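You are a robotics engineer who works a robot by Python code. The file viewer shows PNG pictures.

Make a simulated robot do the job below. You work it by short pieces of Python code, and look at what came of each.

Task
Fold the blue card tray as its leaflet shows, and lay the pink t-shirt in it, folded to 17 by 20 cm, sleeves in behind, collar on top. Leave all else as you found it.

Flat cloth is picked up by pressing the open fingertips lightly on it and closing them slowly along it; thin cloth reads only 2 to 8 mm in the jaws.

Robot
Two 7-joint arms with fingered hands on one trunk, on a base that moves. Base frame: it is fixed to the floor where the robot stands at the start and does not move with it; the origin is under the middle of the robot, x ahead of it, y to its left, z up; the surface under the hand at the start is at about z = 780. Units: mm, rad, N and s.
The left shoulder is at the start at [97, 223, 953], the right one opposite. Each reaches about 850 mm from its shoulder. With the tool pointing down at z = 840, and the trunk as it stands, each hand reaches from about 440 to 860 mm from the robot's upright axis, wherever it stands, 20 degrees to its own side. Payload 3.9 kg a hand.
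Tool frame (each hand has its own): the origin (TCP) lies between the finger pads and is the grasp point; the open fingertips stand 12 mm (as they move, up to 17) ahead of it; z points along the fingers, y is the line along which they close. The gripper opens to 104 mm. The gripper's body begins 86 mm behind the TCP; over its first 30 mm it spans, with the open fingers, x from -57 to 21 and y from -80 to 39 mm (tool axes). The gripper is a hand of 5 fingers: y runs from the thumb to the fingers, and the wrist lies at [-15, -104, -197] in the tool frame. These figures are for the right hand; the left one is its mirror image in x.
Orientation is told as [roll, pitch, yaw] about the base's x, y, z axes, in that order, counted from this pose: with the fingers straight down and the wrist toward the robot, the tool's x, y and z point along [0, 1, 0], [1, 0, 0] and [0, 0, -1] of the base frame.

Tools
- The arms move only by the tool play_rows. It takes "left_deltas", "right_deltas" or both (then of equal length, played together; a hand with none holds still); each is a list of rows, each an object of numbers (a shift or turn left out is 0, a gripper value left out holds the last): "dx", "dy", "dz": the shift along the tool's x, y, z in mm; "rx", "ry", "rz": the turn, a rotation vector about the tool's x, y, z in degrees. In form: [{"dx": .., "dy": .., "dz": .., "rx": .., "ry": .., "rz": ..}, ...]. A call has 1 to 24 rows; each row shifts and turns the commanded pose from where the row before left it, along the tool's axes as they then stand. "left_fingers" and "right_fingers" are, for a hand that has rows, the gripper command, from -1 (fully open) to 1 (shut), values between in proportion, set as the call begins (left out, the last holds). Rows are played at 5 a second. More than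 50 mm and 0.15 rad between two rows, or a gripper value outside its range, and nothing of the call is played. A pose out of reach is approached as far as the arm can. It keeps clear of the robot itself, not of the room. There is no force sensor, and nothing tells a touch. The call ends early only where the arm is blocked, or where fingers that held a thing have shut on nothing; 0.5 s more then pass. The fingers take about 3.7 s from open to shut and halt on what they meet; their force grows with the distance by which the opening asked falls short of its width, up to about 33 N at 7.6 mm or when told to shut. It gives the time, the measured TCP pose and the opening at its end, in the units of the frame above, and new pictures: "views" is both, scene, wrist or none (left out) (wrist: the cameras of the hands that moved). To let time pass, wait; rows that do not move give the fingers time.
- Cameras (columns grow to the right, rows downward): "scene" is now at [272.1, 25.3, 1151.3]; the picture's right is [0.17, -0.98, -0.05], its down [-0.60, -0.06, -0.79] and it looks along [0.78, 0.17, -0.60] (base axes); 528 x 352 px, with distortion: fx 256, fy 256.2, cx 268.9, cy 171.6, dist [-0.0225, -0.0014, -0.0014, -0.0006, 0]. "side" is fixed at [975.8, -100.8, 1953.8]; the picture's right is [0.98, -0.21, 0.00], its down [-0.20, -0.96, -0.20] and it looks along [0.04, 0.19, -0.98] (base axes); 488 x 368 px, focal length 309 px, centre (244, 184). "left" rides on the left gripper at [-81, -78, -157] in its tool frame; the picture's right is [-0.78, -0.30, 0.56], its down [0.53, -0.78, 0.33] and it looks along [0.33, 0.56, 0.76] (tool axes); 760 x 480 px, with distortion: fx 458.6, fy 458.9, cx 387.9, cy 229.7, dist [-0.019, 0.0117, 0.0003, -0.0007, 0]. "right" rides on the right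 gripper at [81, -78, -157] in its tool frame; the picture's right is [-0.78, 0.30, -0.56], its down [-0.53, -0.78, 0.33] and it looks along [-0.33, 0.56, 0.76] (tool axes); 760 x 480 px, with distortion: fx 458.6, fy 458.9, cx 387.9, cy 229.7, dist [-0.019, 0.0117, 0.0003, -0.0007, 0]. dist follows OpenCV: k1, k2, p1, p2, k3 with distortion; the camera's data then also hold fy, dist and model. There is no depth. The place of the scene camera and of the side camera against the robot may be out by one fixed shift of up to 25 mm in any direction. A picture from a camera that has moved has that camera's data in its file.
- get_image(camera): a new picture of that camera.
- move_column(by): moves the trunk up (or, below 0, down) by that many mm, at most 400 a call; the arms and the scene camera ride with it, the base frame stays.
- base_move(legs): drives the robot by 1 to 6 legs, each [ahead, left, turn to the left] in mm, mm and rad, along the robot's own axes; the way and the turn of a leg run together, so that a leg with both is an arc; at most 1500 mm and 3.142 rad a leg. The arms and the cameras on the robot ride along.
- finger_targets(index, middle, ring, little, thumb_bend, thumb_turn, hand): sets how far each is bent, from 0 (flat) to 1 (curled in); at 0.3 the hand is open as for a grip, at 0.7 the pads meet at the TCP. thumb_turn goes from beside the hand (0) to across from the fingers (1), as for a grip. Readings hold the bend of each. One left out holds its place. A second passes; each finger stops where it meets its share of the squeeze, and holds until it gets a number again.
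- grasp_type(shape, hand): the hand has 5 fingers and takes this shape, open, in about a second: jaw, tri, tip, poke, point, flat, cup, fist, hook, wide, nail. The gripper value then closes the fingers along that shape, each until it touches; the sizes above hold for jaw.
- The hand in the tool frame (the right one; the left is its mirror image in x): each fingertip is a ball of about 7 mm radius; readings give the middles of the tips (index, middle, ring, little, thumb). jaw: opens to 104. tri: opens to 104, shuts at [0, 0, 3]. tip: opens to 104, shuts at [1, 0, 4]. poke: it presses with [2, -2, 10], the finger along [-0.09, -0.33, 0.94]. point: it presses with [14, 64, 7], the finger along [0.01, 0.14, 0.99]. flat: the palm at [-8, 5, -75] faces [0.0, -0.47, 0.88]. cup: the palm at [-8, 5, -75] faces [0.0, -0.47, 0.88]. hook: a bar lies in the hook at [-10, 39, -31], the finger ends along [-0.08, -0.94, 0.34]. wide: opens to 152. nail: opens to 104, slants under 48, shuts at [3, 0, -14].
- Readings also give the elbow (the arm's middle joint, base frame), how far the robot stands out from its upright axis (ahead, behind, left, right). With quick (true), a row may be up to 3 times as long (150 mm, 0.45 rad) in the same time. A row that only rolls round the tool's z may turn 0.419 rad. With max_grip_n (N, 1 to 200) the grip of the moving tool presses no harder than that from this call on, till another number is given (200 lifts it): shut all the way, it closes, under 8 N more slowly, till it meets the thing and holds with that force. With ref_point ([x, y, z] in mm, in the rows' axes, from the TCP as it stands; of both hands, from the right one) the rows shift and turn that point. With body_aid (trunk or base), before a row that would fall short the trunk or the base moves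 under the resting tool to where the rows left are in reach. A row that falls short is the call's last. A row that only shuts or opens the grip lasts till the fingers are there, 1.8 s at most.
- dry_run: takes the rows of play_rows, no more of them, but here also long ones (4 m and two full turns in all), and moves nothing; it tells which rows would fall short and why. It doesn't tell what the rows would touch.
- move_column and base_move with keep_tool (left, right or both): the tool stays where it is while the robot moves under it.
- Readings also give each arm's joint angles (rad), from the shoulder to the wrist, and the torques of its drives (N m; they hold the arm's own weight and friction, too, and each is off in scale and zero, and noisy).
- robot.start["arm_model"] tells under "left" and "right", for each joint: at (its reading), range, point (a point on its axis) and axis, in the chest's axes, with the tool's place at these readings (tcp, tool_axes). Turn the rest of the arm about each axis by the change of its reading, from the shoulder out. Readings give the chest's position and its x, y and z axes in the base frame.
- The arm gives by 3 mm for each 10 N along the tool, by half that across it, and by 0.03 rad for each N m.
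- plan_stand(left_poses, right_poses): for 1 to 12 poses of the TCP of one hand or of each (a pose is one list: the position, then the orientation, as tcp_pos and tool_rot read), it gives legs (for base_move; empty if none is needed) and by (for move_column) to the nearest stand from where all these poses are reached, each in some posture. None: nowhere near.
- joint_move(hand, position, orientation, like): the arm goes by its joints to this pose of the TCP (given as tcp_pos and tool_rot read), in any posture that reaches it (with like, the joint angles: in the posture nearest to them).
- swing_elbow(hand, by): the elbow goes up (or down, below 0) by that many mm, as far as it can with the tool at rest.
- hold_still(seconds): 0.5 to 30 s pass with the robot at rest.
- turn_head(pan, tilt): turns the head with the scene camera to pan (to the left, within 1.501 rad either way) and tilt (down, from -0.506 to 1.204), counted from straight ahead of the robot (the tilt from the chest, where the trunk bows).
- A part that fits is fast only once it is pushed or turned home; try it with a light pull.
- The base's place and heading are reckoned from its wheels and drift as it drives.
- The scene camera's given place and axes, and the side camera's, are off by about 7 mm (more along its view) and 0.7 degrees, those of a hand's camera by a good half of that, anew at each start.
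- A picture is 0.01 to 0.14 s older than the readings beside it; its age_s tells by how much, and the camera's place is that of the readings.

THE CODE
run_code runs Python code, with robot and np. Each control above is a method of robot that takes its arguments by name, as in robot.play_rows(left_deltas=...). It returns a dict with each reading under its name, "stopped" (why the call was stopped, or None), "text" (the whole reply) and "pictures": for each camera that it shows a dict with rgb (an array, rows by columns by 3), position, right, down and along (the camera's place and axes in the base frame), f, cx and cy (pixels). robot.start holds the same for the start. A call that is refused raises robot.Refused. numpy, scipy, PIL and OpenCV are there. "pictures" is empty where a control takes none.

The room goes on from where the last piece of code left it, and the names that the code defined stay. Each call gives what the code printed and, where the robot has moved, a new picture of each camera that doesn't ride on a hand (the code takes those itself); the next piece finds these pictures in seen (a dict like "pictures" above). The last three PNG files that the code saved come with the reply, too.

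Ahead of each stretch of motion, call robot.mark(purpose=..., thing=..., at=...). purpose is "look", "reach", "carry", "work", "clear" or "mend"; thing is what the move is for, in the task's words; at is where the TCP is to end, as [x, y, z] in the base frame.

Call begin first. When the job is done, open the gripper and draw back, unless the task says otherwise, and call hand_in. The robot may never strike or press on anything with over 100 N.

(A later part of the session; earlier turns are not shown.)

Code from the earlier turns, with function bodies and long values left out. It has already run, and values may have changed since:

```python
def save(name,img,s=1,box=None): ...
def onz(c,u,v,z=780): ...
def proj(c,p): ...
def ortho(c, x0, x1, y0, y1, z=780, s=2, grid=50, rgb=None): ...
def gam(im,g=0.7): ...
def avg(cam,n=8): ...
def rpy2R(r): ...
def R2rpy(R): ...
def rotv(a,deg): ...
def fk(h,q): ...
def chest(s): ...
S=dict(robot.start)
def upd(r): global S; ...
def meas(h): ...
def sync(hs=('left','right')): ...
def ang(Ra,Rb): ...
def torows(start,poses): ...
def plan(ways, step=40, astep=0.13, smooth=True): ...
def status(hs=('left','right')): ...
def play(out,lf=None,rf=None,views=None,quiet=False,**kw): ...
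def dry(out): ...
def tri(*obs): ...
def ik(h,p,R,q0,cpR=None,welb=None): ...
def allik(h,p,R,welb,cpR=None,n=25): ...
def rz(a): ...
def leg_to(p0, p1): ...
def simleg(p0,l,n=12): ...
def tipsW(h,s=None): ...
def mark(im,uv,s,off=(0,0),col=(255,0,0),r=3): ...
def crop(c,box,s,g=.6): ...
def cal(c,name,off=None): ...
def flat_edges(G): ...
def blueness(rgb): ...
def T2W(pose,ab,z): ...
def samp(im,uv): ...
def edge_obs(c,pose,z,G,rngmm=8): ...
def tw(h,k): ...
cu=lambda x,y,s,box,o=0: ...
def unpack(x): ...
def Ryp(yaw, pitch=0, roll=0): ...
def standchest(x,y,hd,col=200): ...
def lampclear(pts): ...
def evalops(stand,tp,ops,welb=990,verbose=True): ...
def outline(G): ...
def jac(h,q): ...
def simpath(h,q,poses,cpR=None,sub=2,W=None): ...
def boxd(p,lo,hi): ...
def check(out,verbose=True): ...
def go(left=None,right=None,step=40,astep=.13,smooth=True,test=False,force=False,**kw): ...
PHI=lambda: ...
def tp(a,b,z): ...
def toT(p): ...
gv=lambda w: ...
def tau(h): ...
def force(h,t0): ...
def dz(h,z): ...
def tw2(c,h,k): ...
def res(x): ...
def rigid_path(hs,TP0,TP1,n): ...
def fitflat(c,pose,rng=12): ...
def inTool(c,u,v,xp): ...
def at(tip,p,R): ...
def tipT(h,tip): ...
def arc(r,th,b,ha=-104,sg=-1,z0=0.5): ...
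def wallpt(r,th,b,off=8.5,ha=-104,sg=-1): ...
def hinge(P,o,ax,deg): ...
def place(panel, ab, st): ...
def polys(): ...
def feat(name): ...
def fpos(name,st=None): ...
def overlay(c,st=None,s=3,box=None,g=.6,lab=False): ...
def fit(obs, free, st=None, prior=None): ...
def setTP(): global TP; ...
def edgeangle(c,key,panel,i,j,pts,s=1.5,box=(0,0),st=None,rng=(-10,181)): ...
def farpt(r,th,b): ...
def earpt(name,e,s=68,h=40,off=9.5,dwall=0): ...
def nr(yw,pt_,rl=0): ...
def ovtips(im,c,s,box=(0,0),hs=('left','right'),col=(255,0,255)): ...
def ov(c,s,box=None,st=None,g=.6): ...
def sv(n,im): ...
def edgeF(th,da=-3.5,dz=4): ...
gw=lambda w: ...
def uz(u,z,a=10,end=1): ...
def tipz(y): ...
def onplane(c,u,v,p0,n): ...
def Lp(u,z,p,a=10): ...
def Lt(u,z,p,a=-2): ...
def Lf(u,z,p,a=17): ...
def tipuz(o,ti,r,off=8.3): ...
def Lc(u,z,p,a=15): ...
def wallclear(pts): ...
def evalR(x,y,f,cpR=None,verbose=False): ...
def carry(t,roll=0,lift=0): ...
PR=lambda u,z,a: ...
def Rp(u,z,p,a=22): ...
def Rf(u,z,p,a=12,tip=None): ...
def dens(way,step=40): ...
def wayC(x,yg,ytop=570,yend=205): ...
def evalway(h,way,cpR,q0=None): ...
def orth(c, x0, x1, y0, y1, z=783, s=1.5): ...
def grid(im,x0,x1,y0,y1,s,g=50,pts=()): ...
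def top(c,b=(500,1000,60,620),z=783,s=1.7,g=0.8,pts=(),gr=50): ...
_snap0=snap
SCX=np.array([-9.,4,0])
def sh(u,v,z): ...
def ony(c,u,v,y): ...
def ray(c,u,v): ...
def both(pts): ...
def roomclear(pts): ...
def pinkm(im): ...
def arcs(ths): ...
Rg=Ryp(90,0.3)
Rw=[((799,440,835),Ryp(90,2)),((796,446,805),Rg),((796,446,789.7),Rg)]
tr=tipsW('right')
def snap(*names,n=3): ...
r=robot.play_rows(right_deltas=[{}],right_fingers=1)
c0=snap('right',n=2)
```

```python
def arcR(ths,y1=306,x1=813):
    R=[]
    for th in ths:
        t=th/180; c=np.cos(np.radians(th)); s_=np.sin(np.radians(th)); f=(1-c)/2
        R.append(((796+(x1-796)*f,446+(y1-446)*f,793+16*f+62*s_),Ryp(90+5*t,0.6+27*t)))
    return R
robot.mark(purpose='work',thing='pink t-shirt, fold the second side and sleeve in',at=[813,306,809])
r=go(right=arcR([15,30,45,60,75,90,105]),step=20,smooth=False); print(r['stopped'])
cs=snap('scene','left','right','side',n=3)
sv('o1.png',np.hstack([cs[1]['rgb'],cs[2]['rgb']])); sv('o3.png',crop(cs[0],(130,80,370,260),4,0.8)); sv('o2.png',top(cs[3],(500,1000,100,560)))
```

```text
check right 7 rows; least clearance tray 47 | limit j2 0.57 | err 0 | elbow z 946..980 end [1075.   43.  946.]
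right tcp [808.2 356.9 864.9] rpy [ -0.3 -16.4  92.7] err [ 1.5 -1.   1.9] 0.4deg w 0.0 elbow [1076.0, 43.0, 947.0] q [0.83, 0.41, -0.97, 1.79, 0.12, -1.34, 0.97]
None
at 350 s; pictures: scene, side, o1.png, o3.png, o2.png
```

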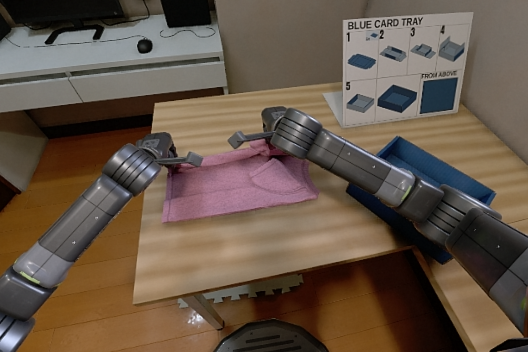

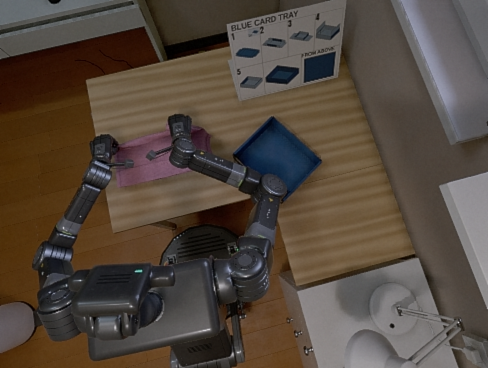

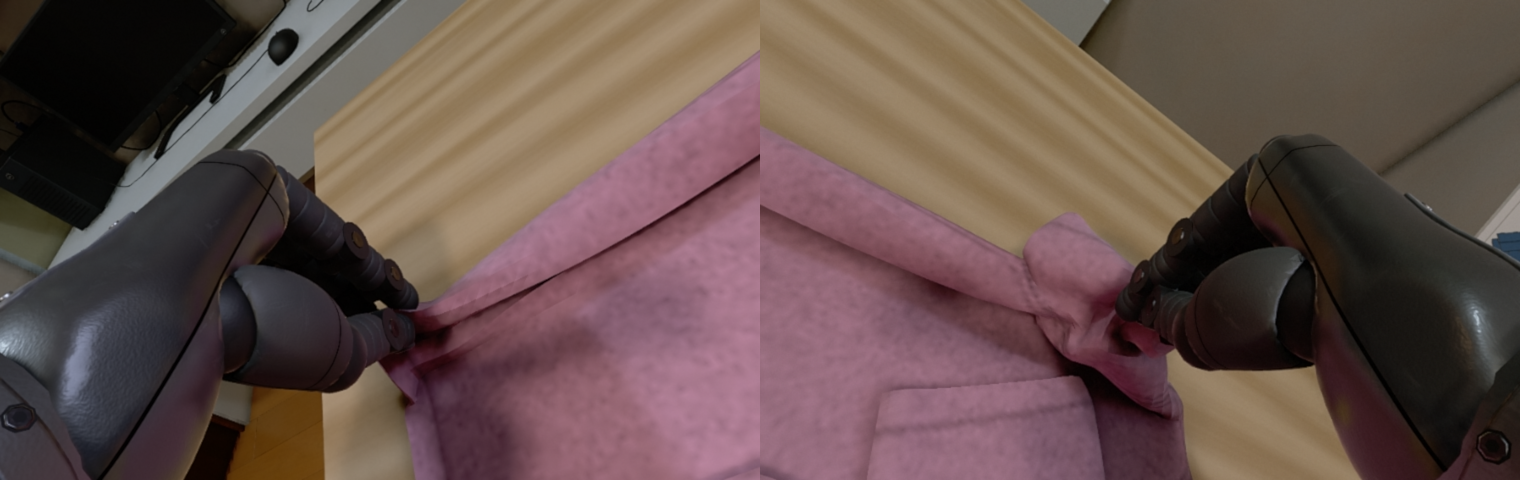

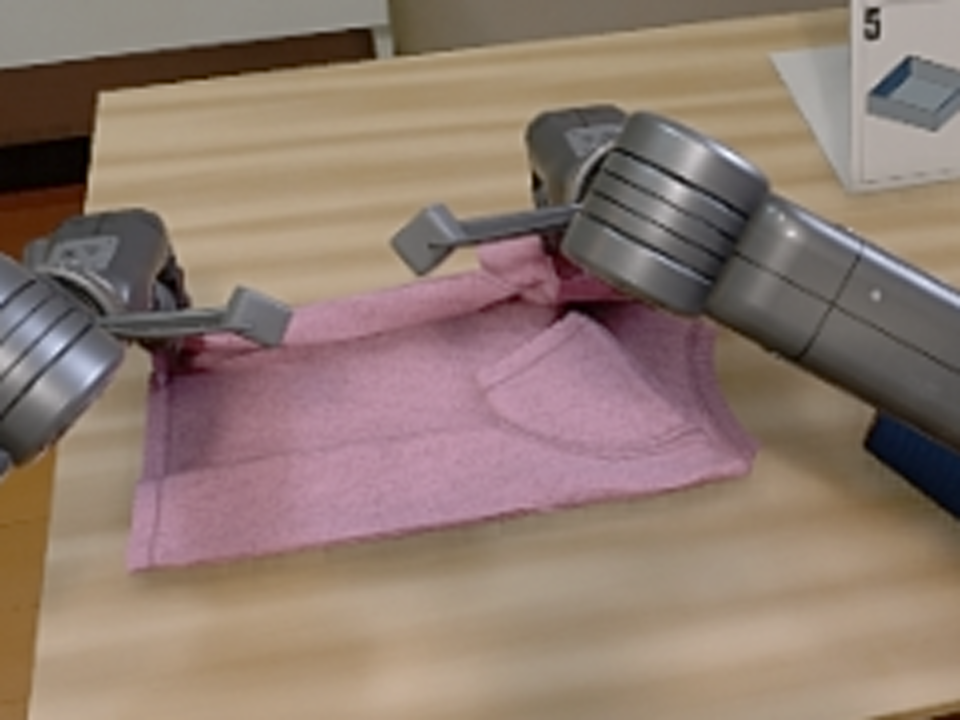

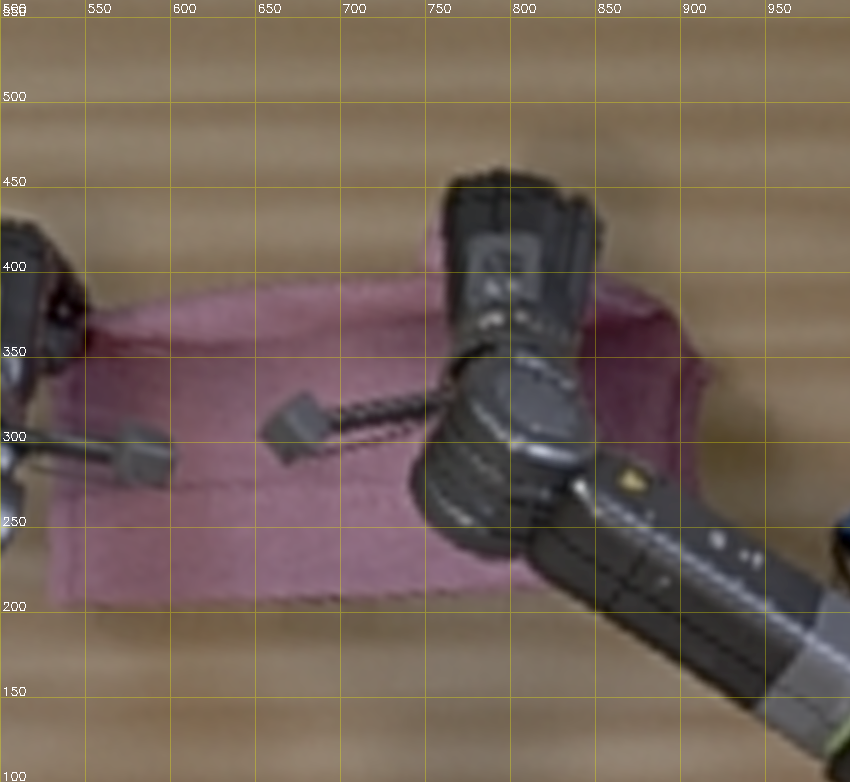

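```python
cs=snap('scene','left','right','side',n=6)
sv('o1.png',crop(cs[1],(350,180,630,480),3.2,0.5)); sv('o2.png',crop(cs[2],(170,180,470,450),3.2,0.55))
```

```text
at 350 s; pictures: o1.png, o2.png
```

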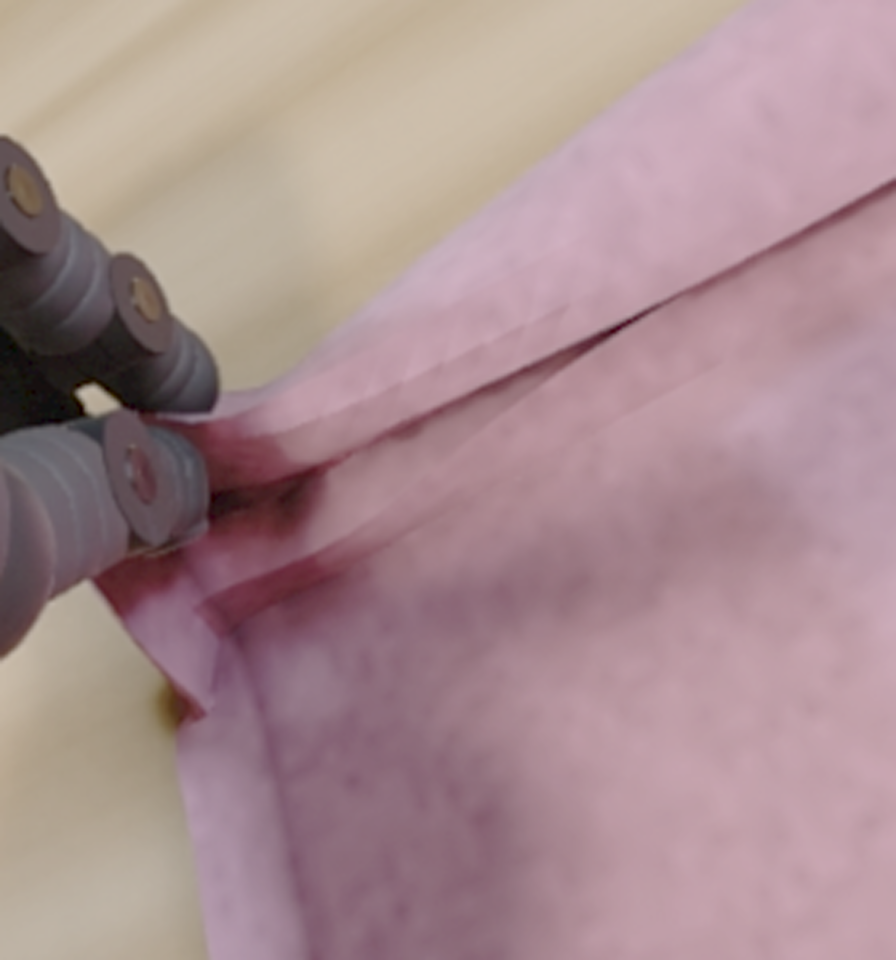

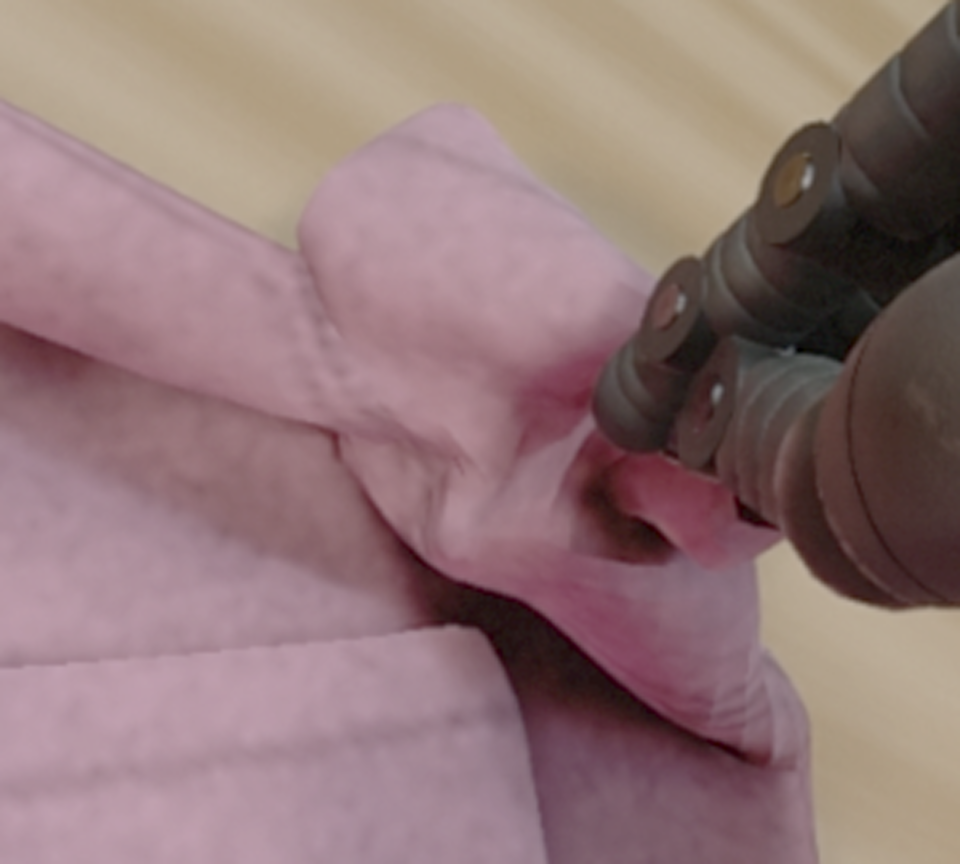

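```python
r=go(left=[((551,352,842),Ryp(93,20))],right=[((818,362,908),Ryp(93,20))],step=10); print(r['stopped'])
cs=snap('scene','left','right','side',n=3)
sv('o1.png',np.hstack([gam(cs[1]['rgb'],0.7),gam(cs[2]['rgb'],0.7)])); sv('o3.png',crop(cs[0],(130,80,370,260),4,0.8)); sv('o2.png',top(cs[3],(500,1000,100,560)))
```

```text
check left 5 rows; least clearance desk 93 | limit j4 0.65 | err 0 | elbow z 920..921 end [348. -33. 921.]
 check right 5 rows; least clearance tray 48 | limit j6 0.64 | err 0 | elbow z 948..959 end [1086.   49.  959.]
left tcp [551.2 351.2 842.9] rpy [ -0.2 -20.3  93. ] err [ 0.2 -0.8  0.9] 0.3deg w 0.0 elbow [344.0, -32.1, 922.0] q [0.58, 0.59, -0.72, 1.88, 0.05, -1.18, 0.9]
right tcp [819.1 361.1 909.6] rpy [ -0.5 -20.1  93.1] err [ 1.1 -0.9  1.6] 0.5deg w 0.0 elbow [1089.0, 49.0, 962.0] q [0.88, 0.45, -0.95, 1.87, 0.14, -1.38, 0.96]
None
at 352 s; pictures: scene, side, o1.png, o3.png, o2.png
```

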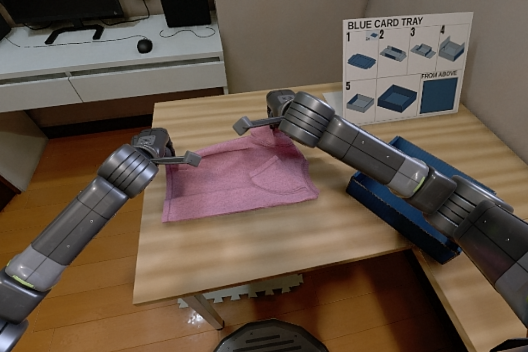

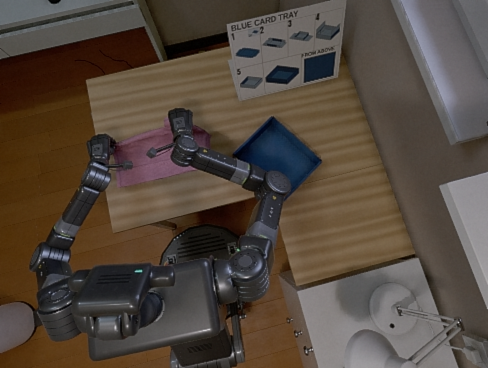

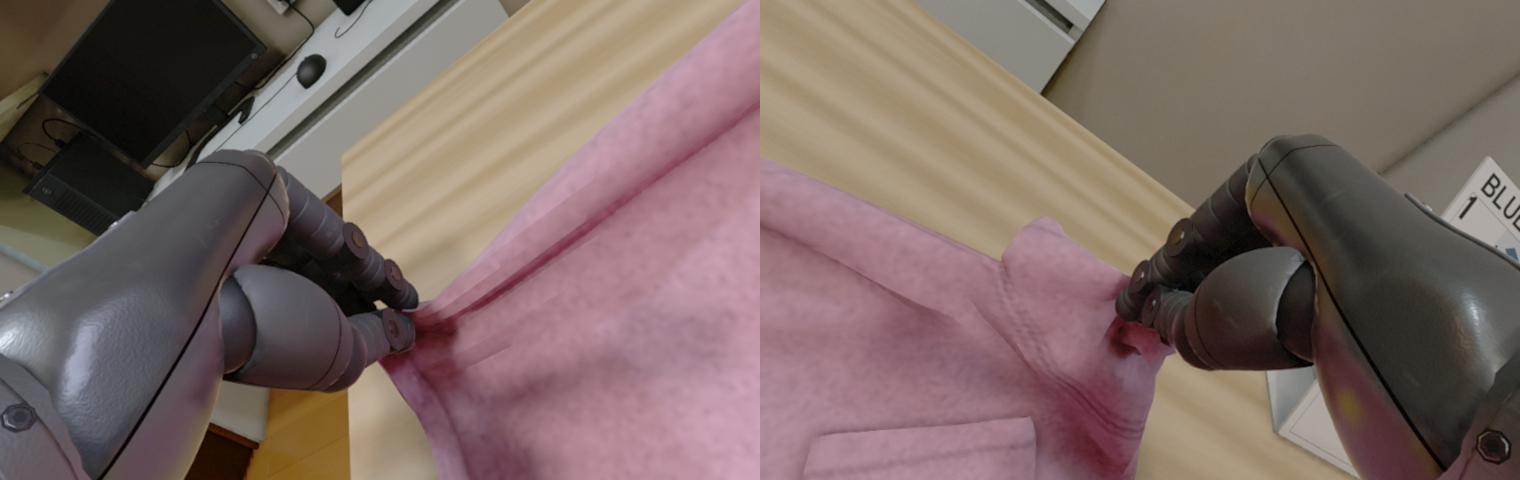

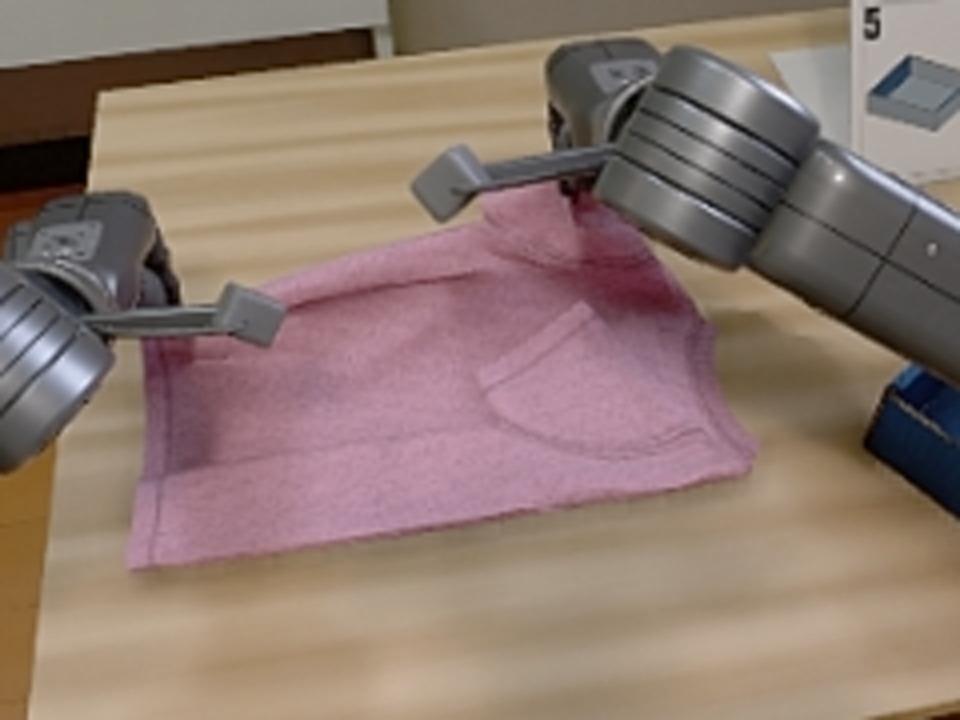

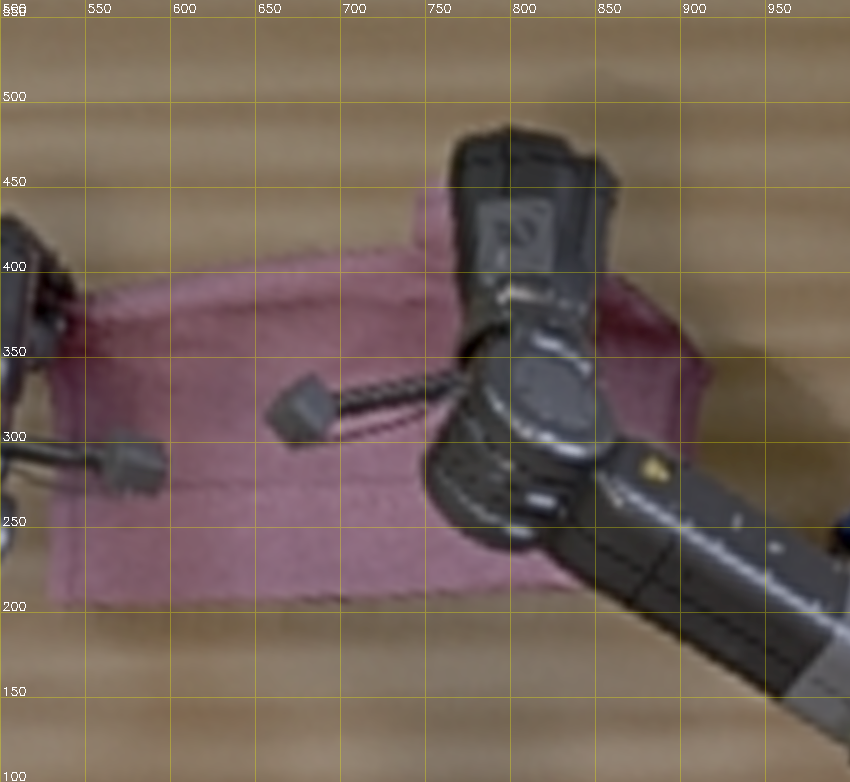

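```python
def px(c,x,y,z=783): return tuple(proj(c,np.array([x,y,z],float))[0][0])
print('armpit',tri((cs[2],243,262),(cs[0],251.75,135.5),(cs[3],*px(cs[3],745,415))))
print('corner',tri((cs[2],287,217),(cs[3],*px(cs[3],746,453))))
print('armpit RS',tri((cs[2],243,262),(cs[0],251.75,135.5)))
sv('o1.png',crop(cs[2],(130,170,450,480),3,0.55)); sv('o2.png',crop(cs[1],(350,0,760,480),2,0.55))
```

```text
armpit (array([763.4, 376.2, 869.1]), array([2.5, 3.2, 1.6]))
corner (array([767.6, 401.9, 888.4]), array([1.3, 1.3]))
armpit RS (array([768.4, 421.6, 823.2]), array([1.1, 1.1]))
at 352 s; pictures: o1.png, o2.png
```

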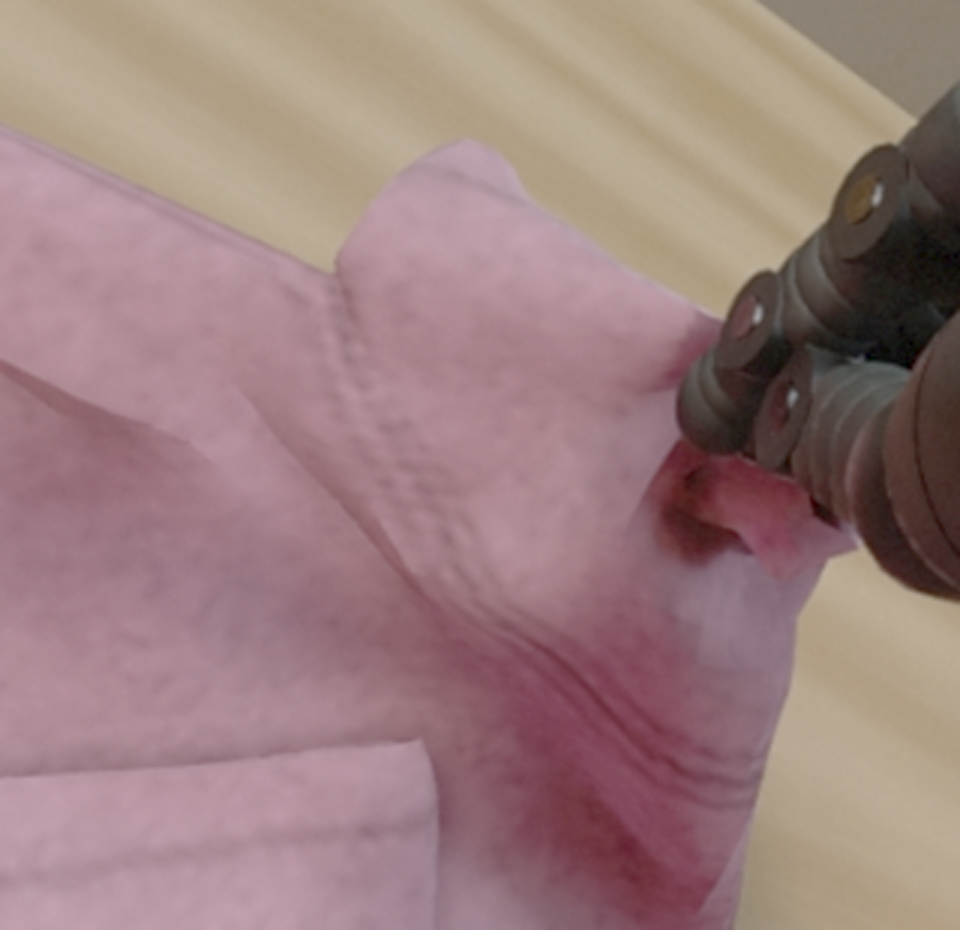

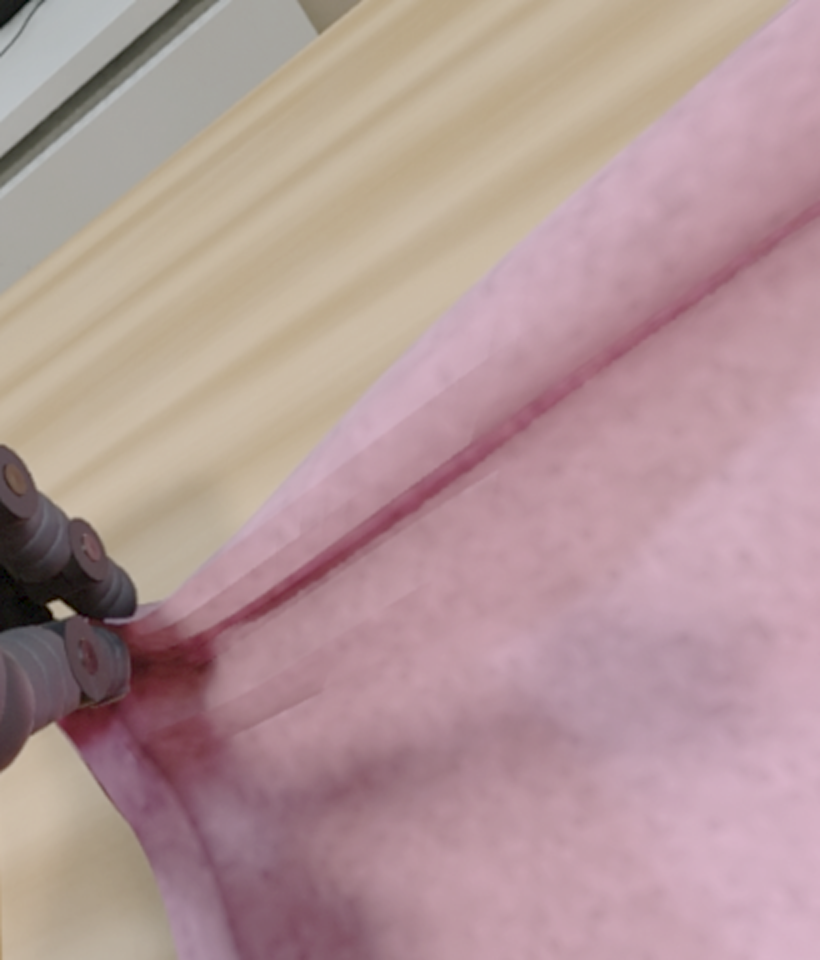

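```python
Lw=[((551,338,834),Ryp(93,27)),((552,328,816),Ryp(94,34))]
Rw=[((826,322,886),Ryp(94,27)),((831,287,832),Ryp(95,34))]
r=go(left=Lw,right=Rw,step=14); print(r['stopped'])
cs=snap('scene','left','right','side',n=3)
sv('o1.png',np.hstack([gam(cs[1]['rgb'],0.7),gam(cs[2]['rgb'],0.7)])); sv('o3.png',crop(cs[0],(130,80,370,260),4,0.8)); sv('o2.png',top(cs[3],(500,1000,100,560)))
```

```text
check left 9 rows; least clearance desk 50 | limit j4 0.58 | err 0 | elbow z 892..920 end [347. -92. 892.]
 check right 9 rows; least clearance tray 26 | limit j4 0.46 | err 0 | elbow z 911..954 end [1132.  -44.  911.]
left tcp [551.6 328.  817.6] rpy [  0.  -34.2  93.7] err [-0.4  0.   1.6] 0.4deg w 0.0 elbow [345.0, -92.0, 891.0] q [0.34, 0.58, -0.71, 1.92, -0.41, -0.96, 1.12]
right tcp [832.2 285.3 833.4] rpy [ -0.1 -34.1  95. ] err [ 1.2 -1.7  1.4] 0.1deg w 0.0 elbow [1133.0, -47.0, 911.0] q [0.52, 0.61, -1.06, 2.05, -0.43, -1.14, 1.24]
None
at 355 s; pictures: scene, side, o1.png, o3.png, o2.png
```

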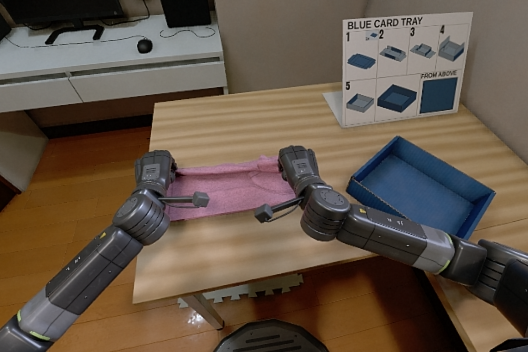

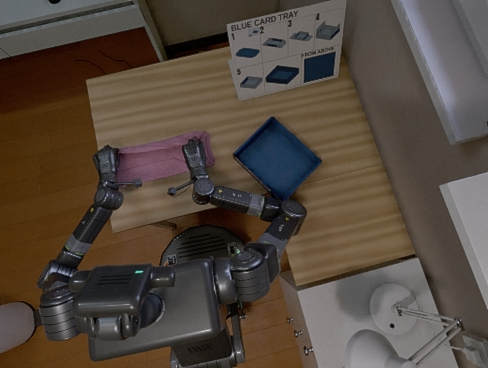

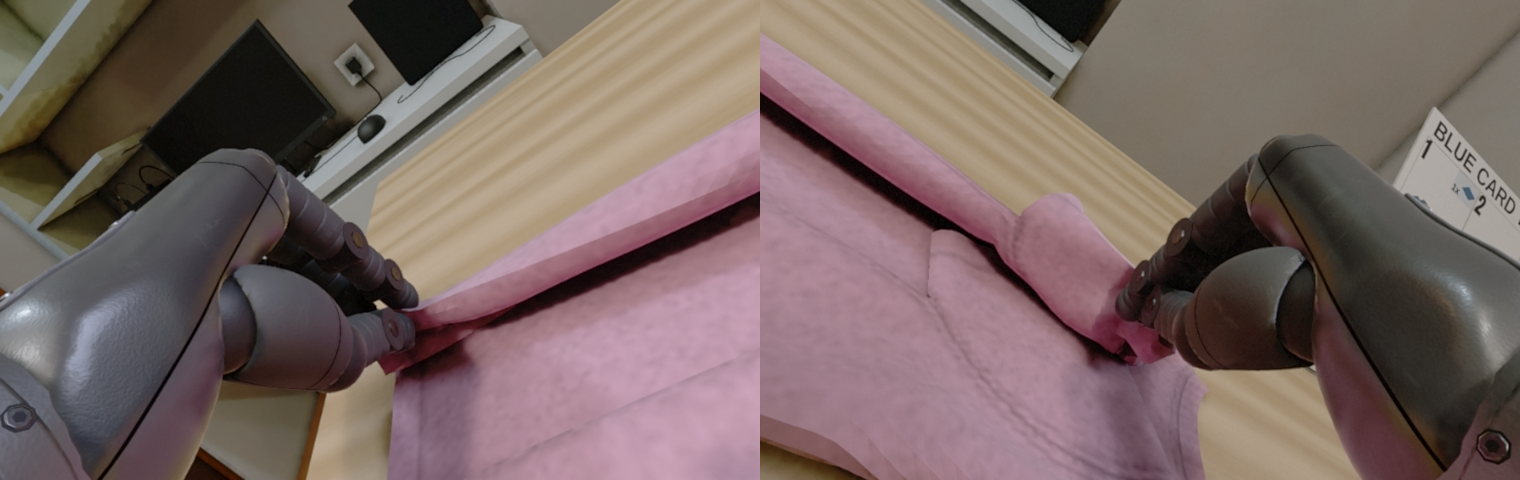

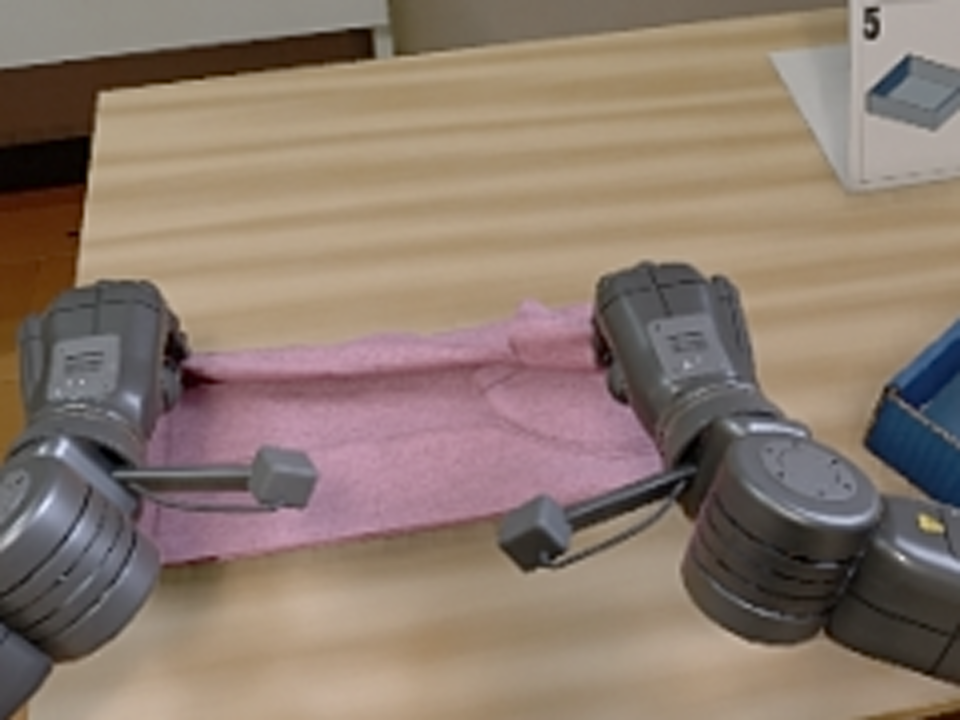

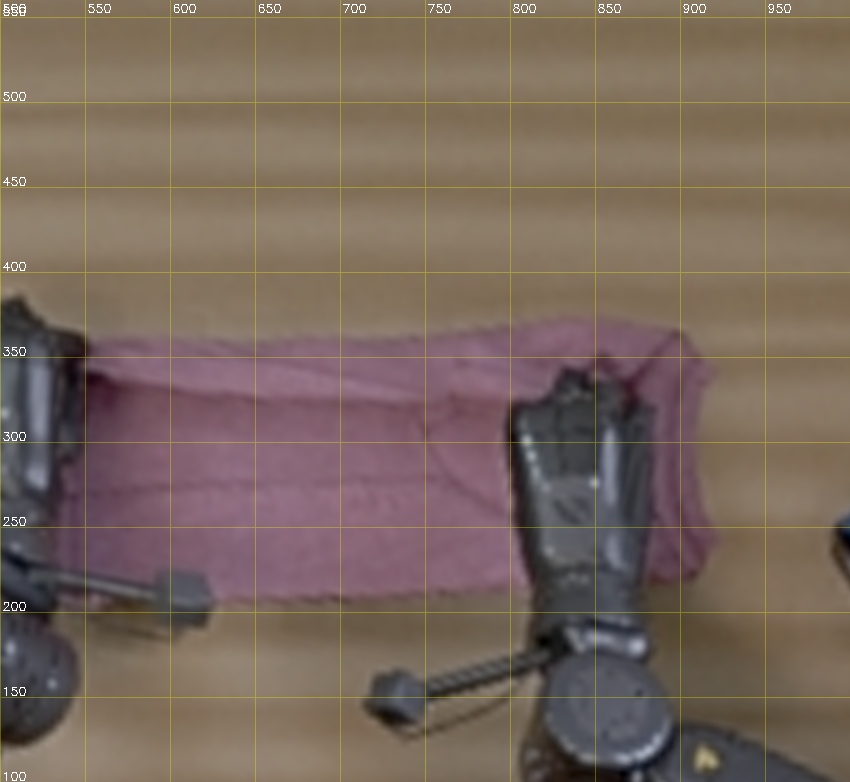

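```python
Lw=[((552,333,803),Ryp(94,28))]
Rw=[((829,297,808),Ryp(95,26))]
r=go(left=Lw,right=Rw,step=7); print(r['stopped'])
cs=snap('scene','left','right','side',n=4)
sv('o1.png',np.hstack([gam(cs[1]['rgb'],0.7),gam(cs[2]['rgb'],0.7)])); sv('o3.png',crop(cs[0],(130,80,370,260),4,0.8)); sv('o2.png',top(cs[3],(500,960,160,440),s=2.2,g=0.6))
```

```text
check left 4 rows; least clearance desk 51 | limit j4 0.61 | err 0 | elbow z 893..897 end [349. -77. 897.]
 check right 4 rows; least clearance tray 23 | limit j4 0.50 | err 0 | elbow z 911..914 end [1123.  -29.  914.]
left tcp [551.6 333.3 804.9] rpy [  0.  -28.6  94.1] err [-0.4  0.3  1.9] 0.6deg w 0.0 elbow [348.0, -78.0, 895.0] q [0.39, 0.57, -0.72, 1.88, -0.27, -1.01, 1.05]
right tcp [830.1 296.9 809.1] rpy [ -0.3 -26.1  95.1] err [ 1.1 -0.1  1.1] 0.3deg w 0.0 elbow [1125.0, -28.0, 917.0] q [0.58, 0.58, -1.06, 1.97, -0.24, -1.16, 1.18]
None
at 357 s; pictures: scene, side, o1.png, o3.png, o2.png
```

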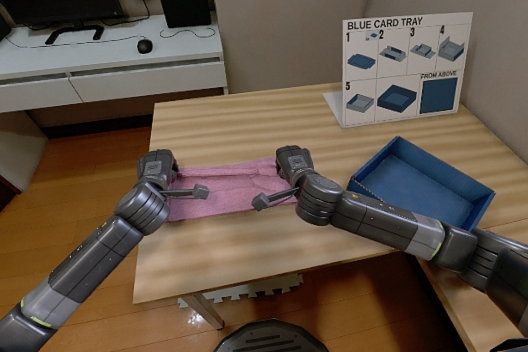

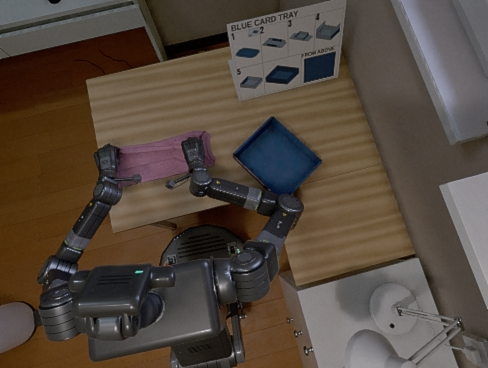

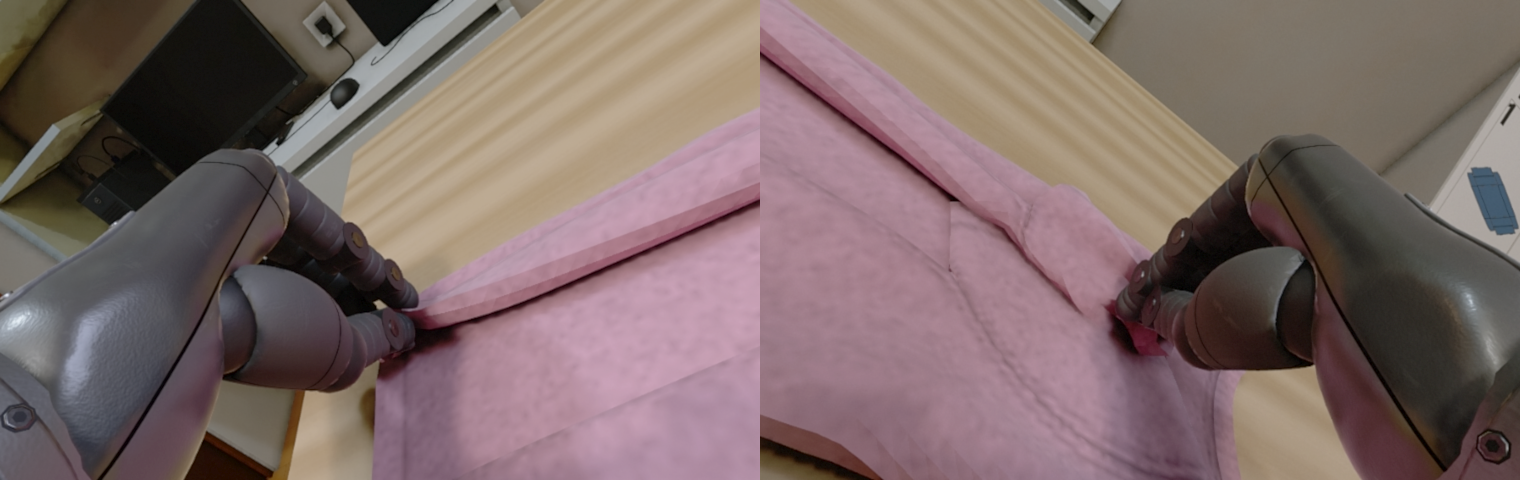

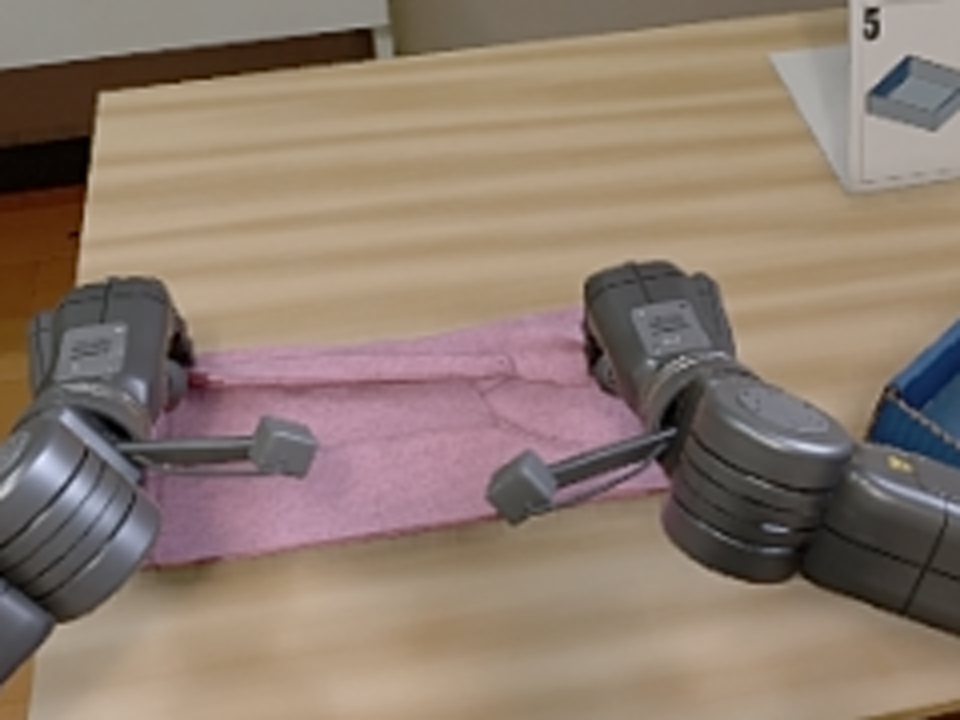

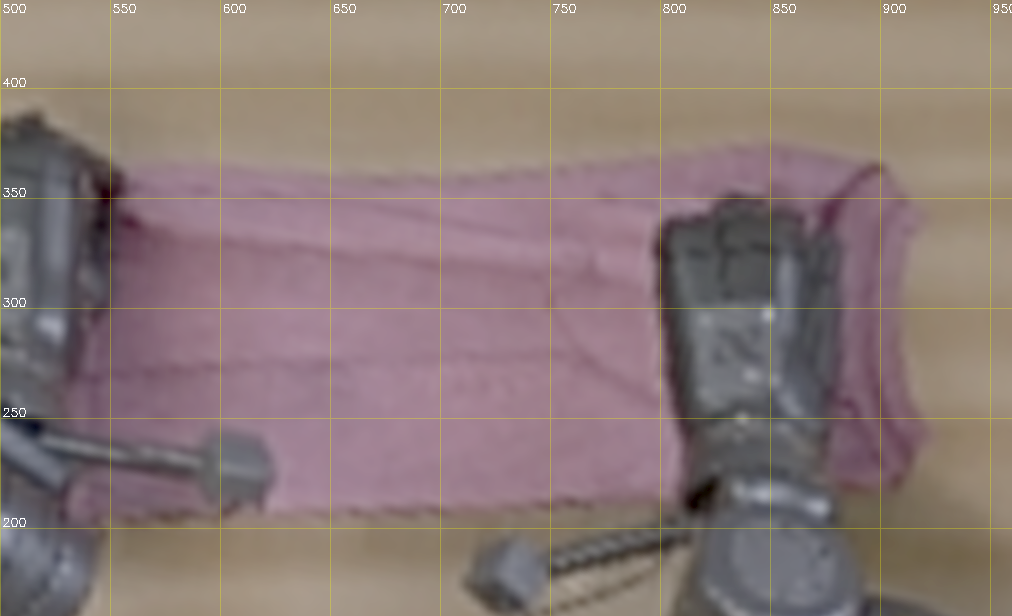

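```python
robot.mark(purpose='work',thing='pink t-shirt, let go and brush the folded side flat',at=[829,250,812])
Lw=[((552,315,804),Ryp(93,14)),((552,282,804),Ryp(92,9)),((556,275,850),Ryp(91,5))]
Rw=[((829,279,810),Ryp(94,14)),((829,240,812),Ryp(92,9)),((826,240,858),Ryp(91,5))]
r=go(left=Lw,right=Rw,step=[3.2,8,20],lf=gv(34),rf=gv(34),smooth=False); print(r['stopped'])
cs=snap('scene','left','right','side',n=4)
sv('o1.png',np.hstack([gam(cs[1]['rgb'],0.7),gam(cs[2]['rgb'],0.7)])); sv('o3.png',crop(cs[0],(130,80,370,260),4,0.8)); sv('o2.png',top(cs[3],(500,960,160,440),s=2.2,g=0.6))
```

```text
check left 14 rows; least clearance desk 61 | limit j4 0.46 | err 0 | elbow z 900..933 end [331. -36. 933.]
 check right 14 rows; least clearance tray 24 | limit j6 0.34 | err 0 | elbow z 918..935 end [1105.   14.  935.]
left tcp [555.1 275.  850.9] rpy [ 0.  -5.6 90.9] err [-0.9  0.   0.9] 0.6deg w 34.8 elbow [329.0, -36.0, 932.0] q [0.58, 0.64, -0.68, 2.07, 0.32, -1.48, 0.83]
right tcp [826.9 240.2 858.5] rpy [-0.4 -5.5 90.9] err [0.9 0.2 0.5] 0.6deg w 34.2 elbow [1105.0, 12.0, 934.0] q [0.73, 0.51, -0.96, 2.13, 0.22, -1.67, 1.04]
None
at 361 s; pictures: scene, side, o1.png, o3.png, o2.png
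```

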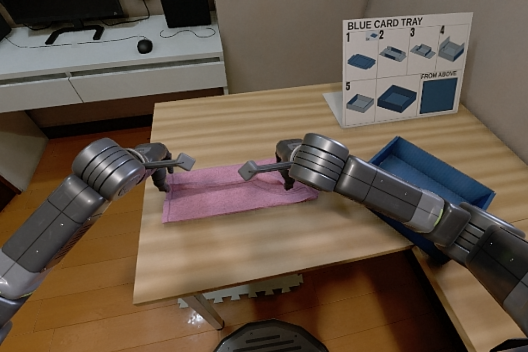

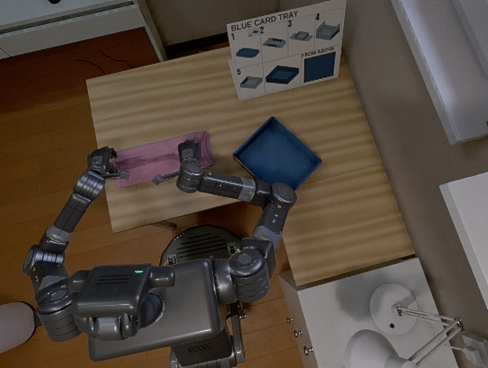

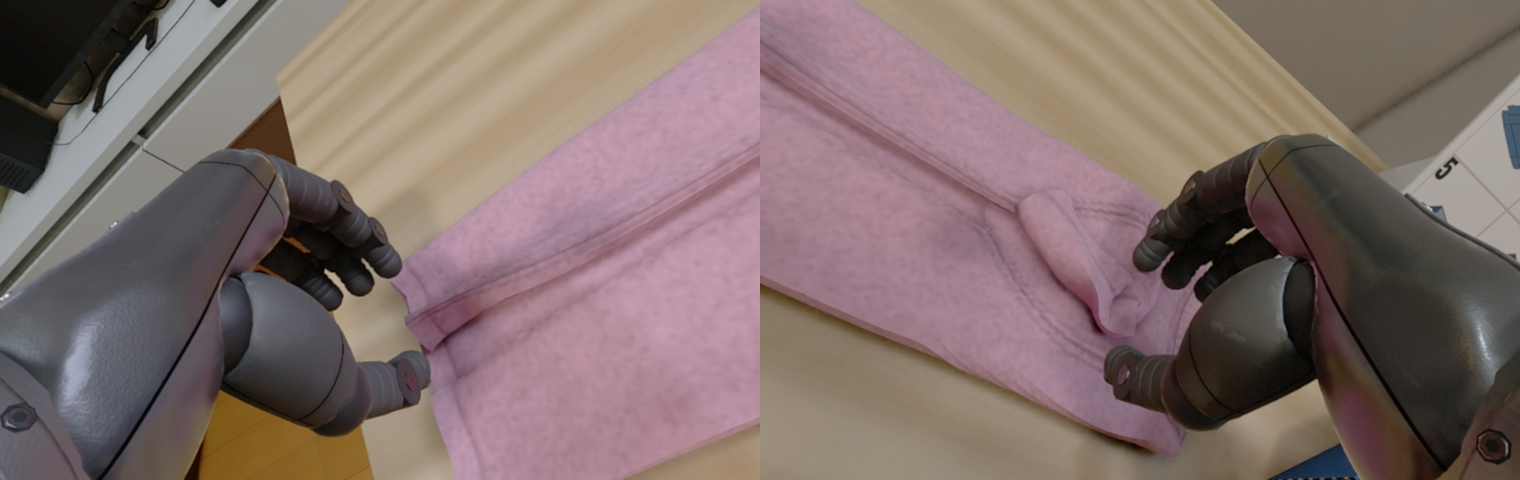

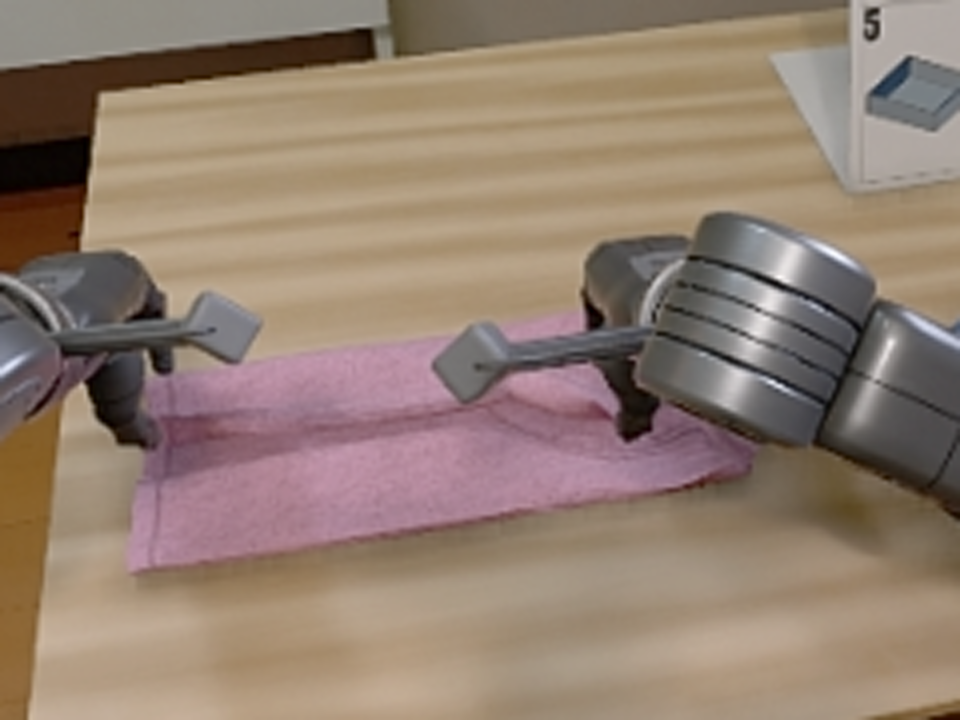

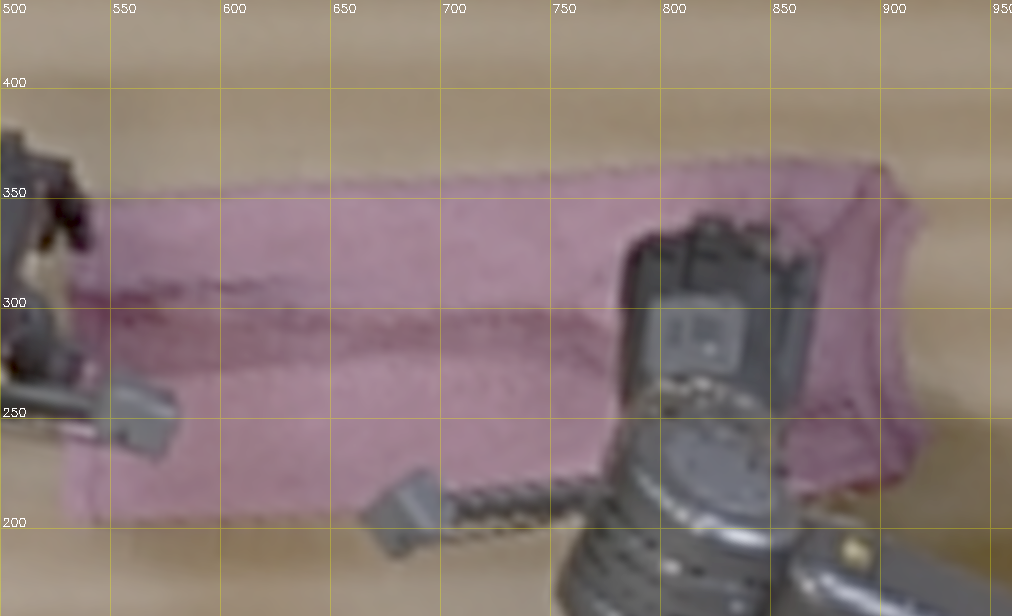

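```python
sv('o1.png',crop(cs[2],(180,130,460,470),3,0.55)); sv('o2.png',top(cs[2],(700,930,190,400),z=795,s=4,g=0.6,gr=20)); sv('o3.png',top(cs[1],(510,740,190,400),z=790,s=4,g=0.6,gr=20))
```

```text
at 361 s; pictures: o1.png, o2.png, o3.png
```

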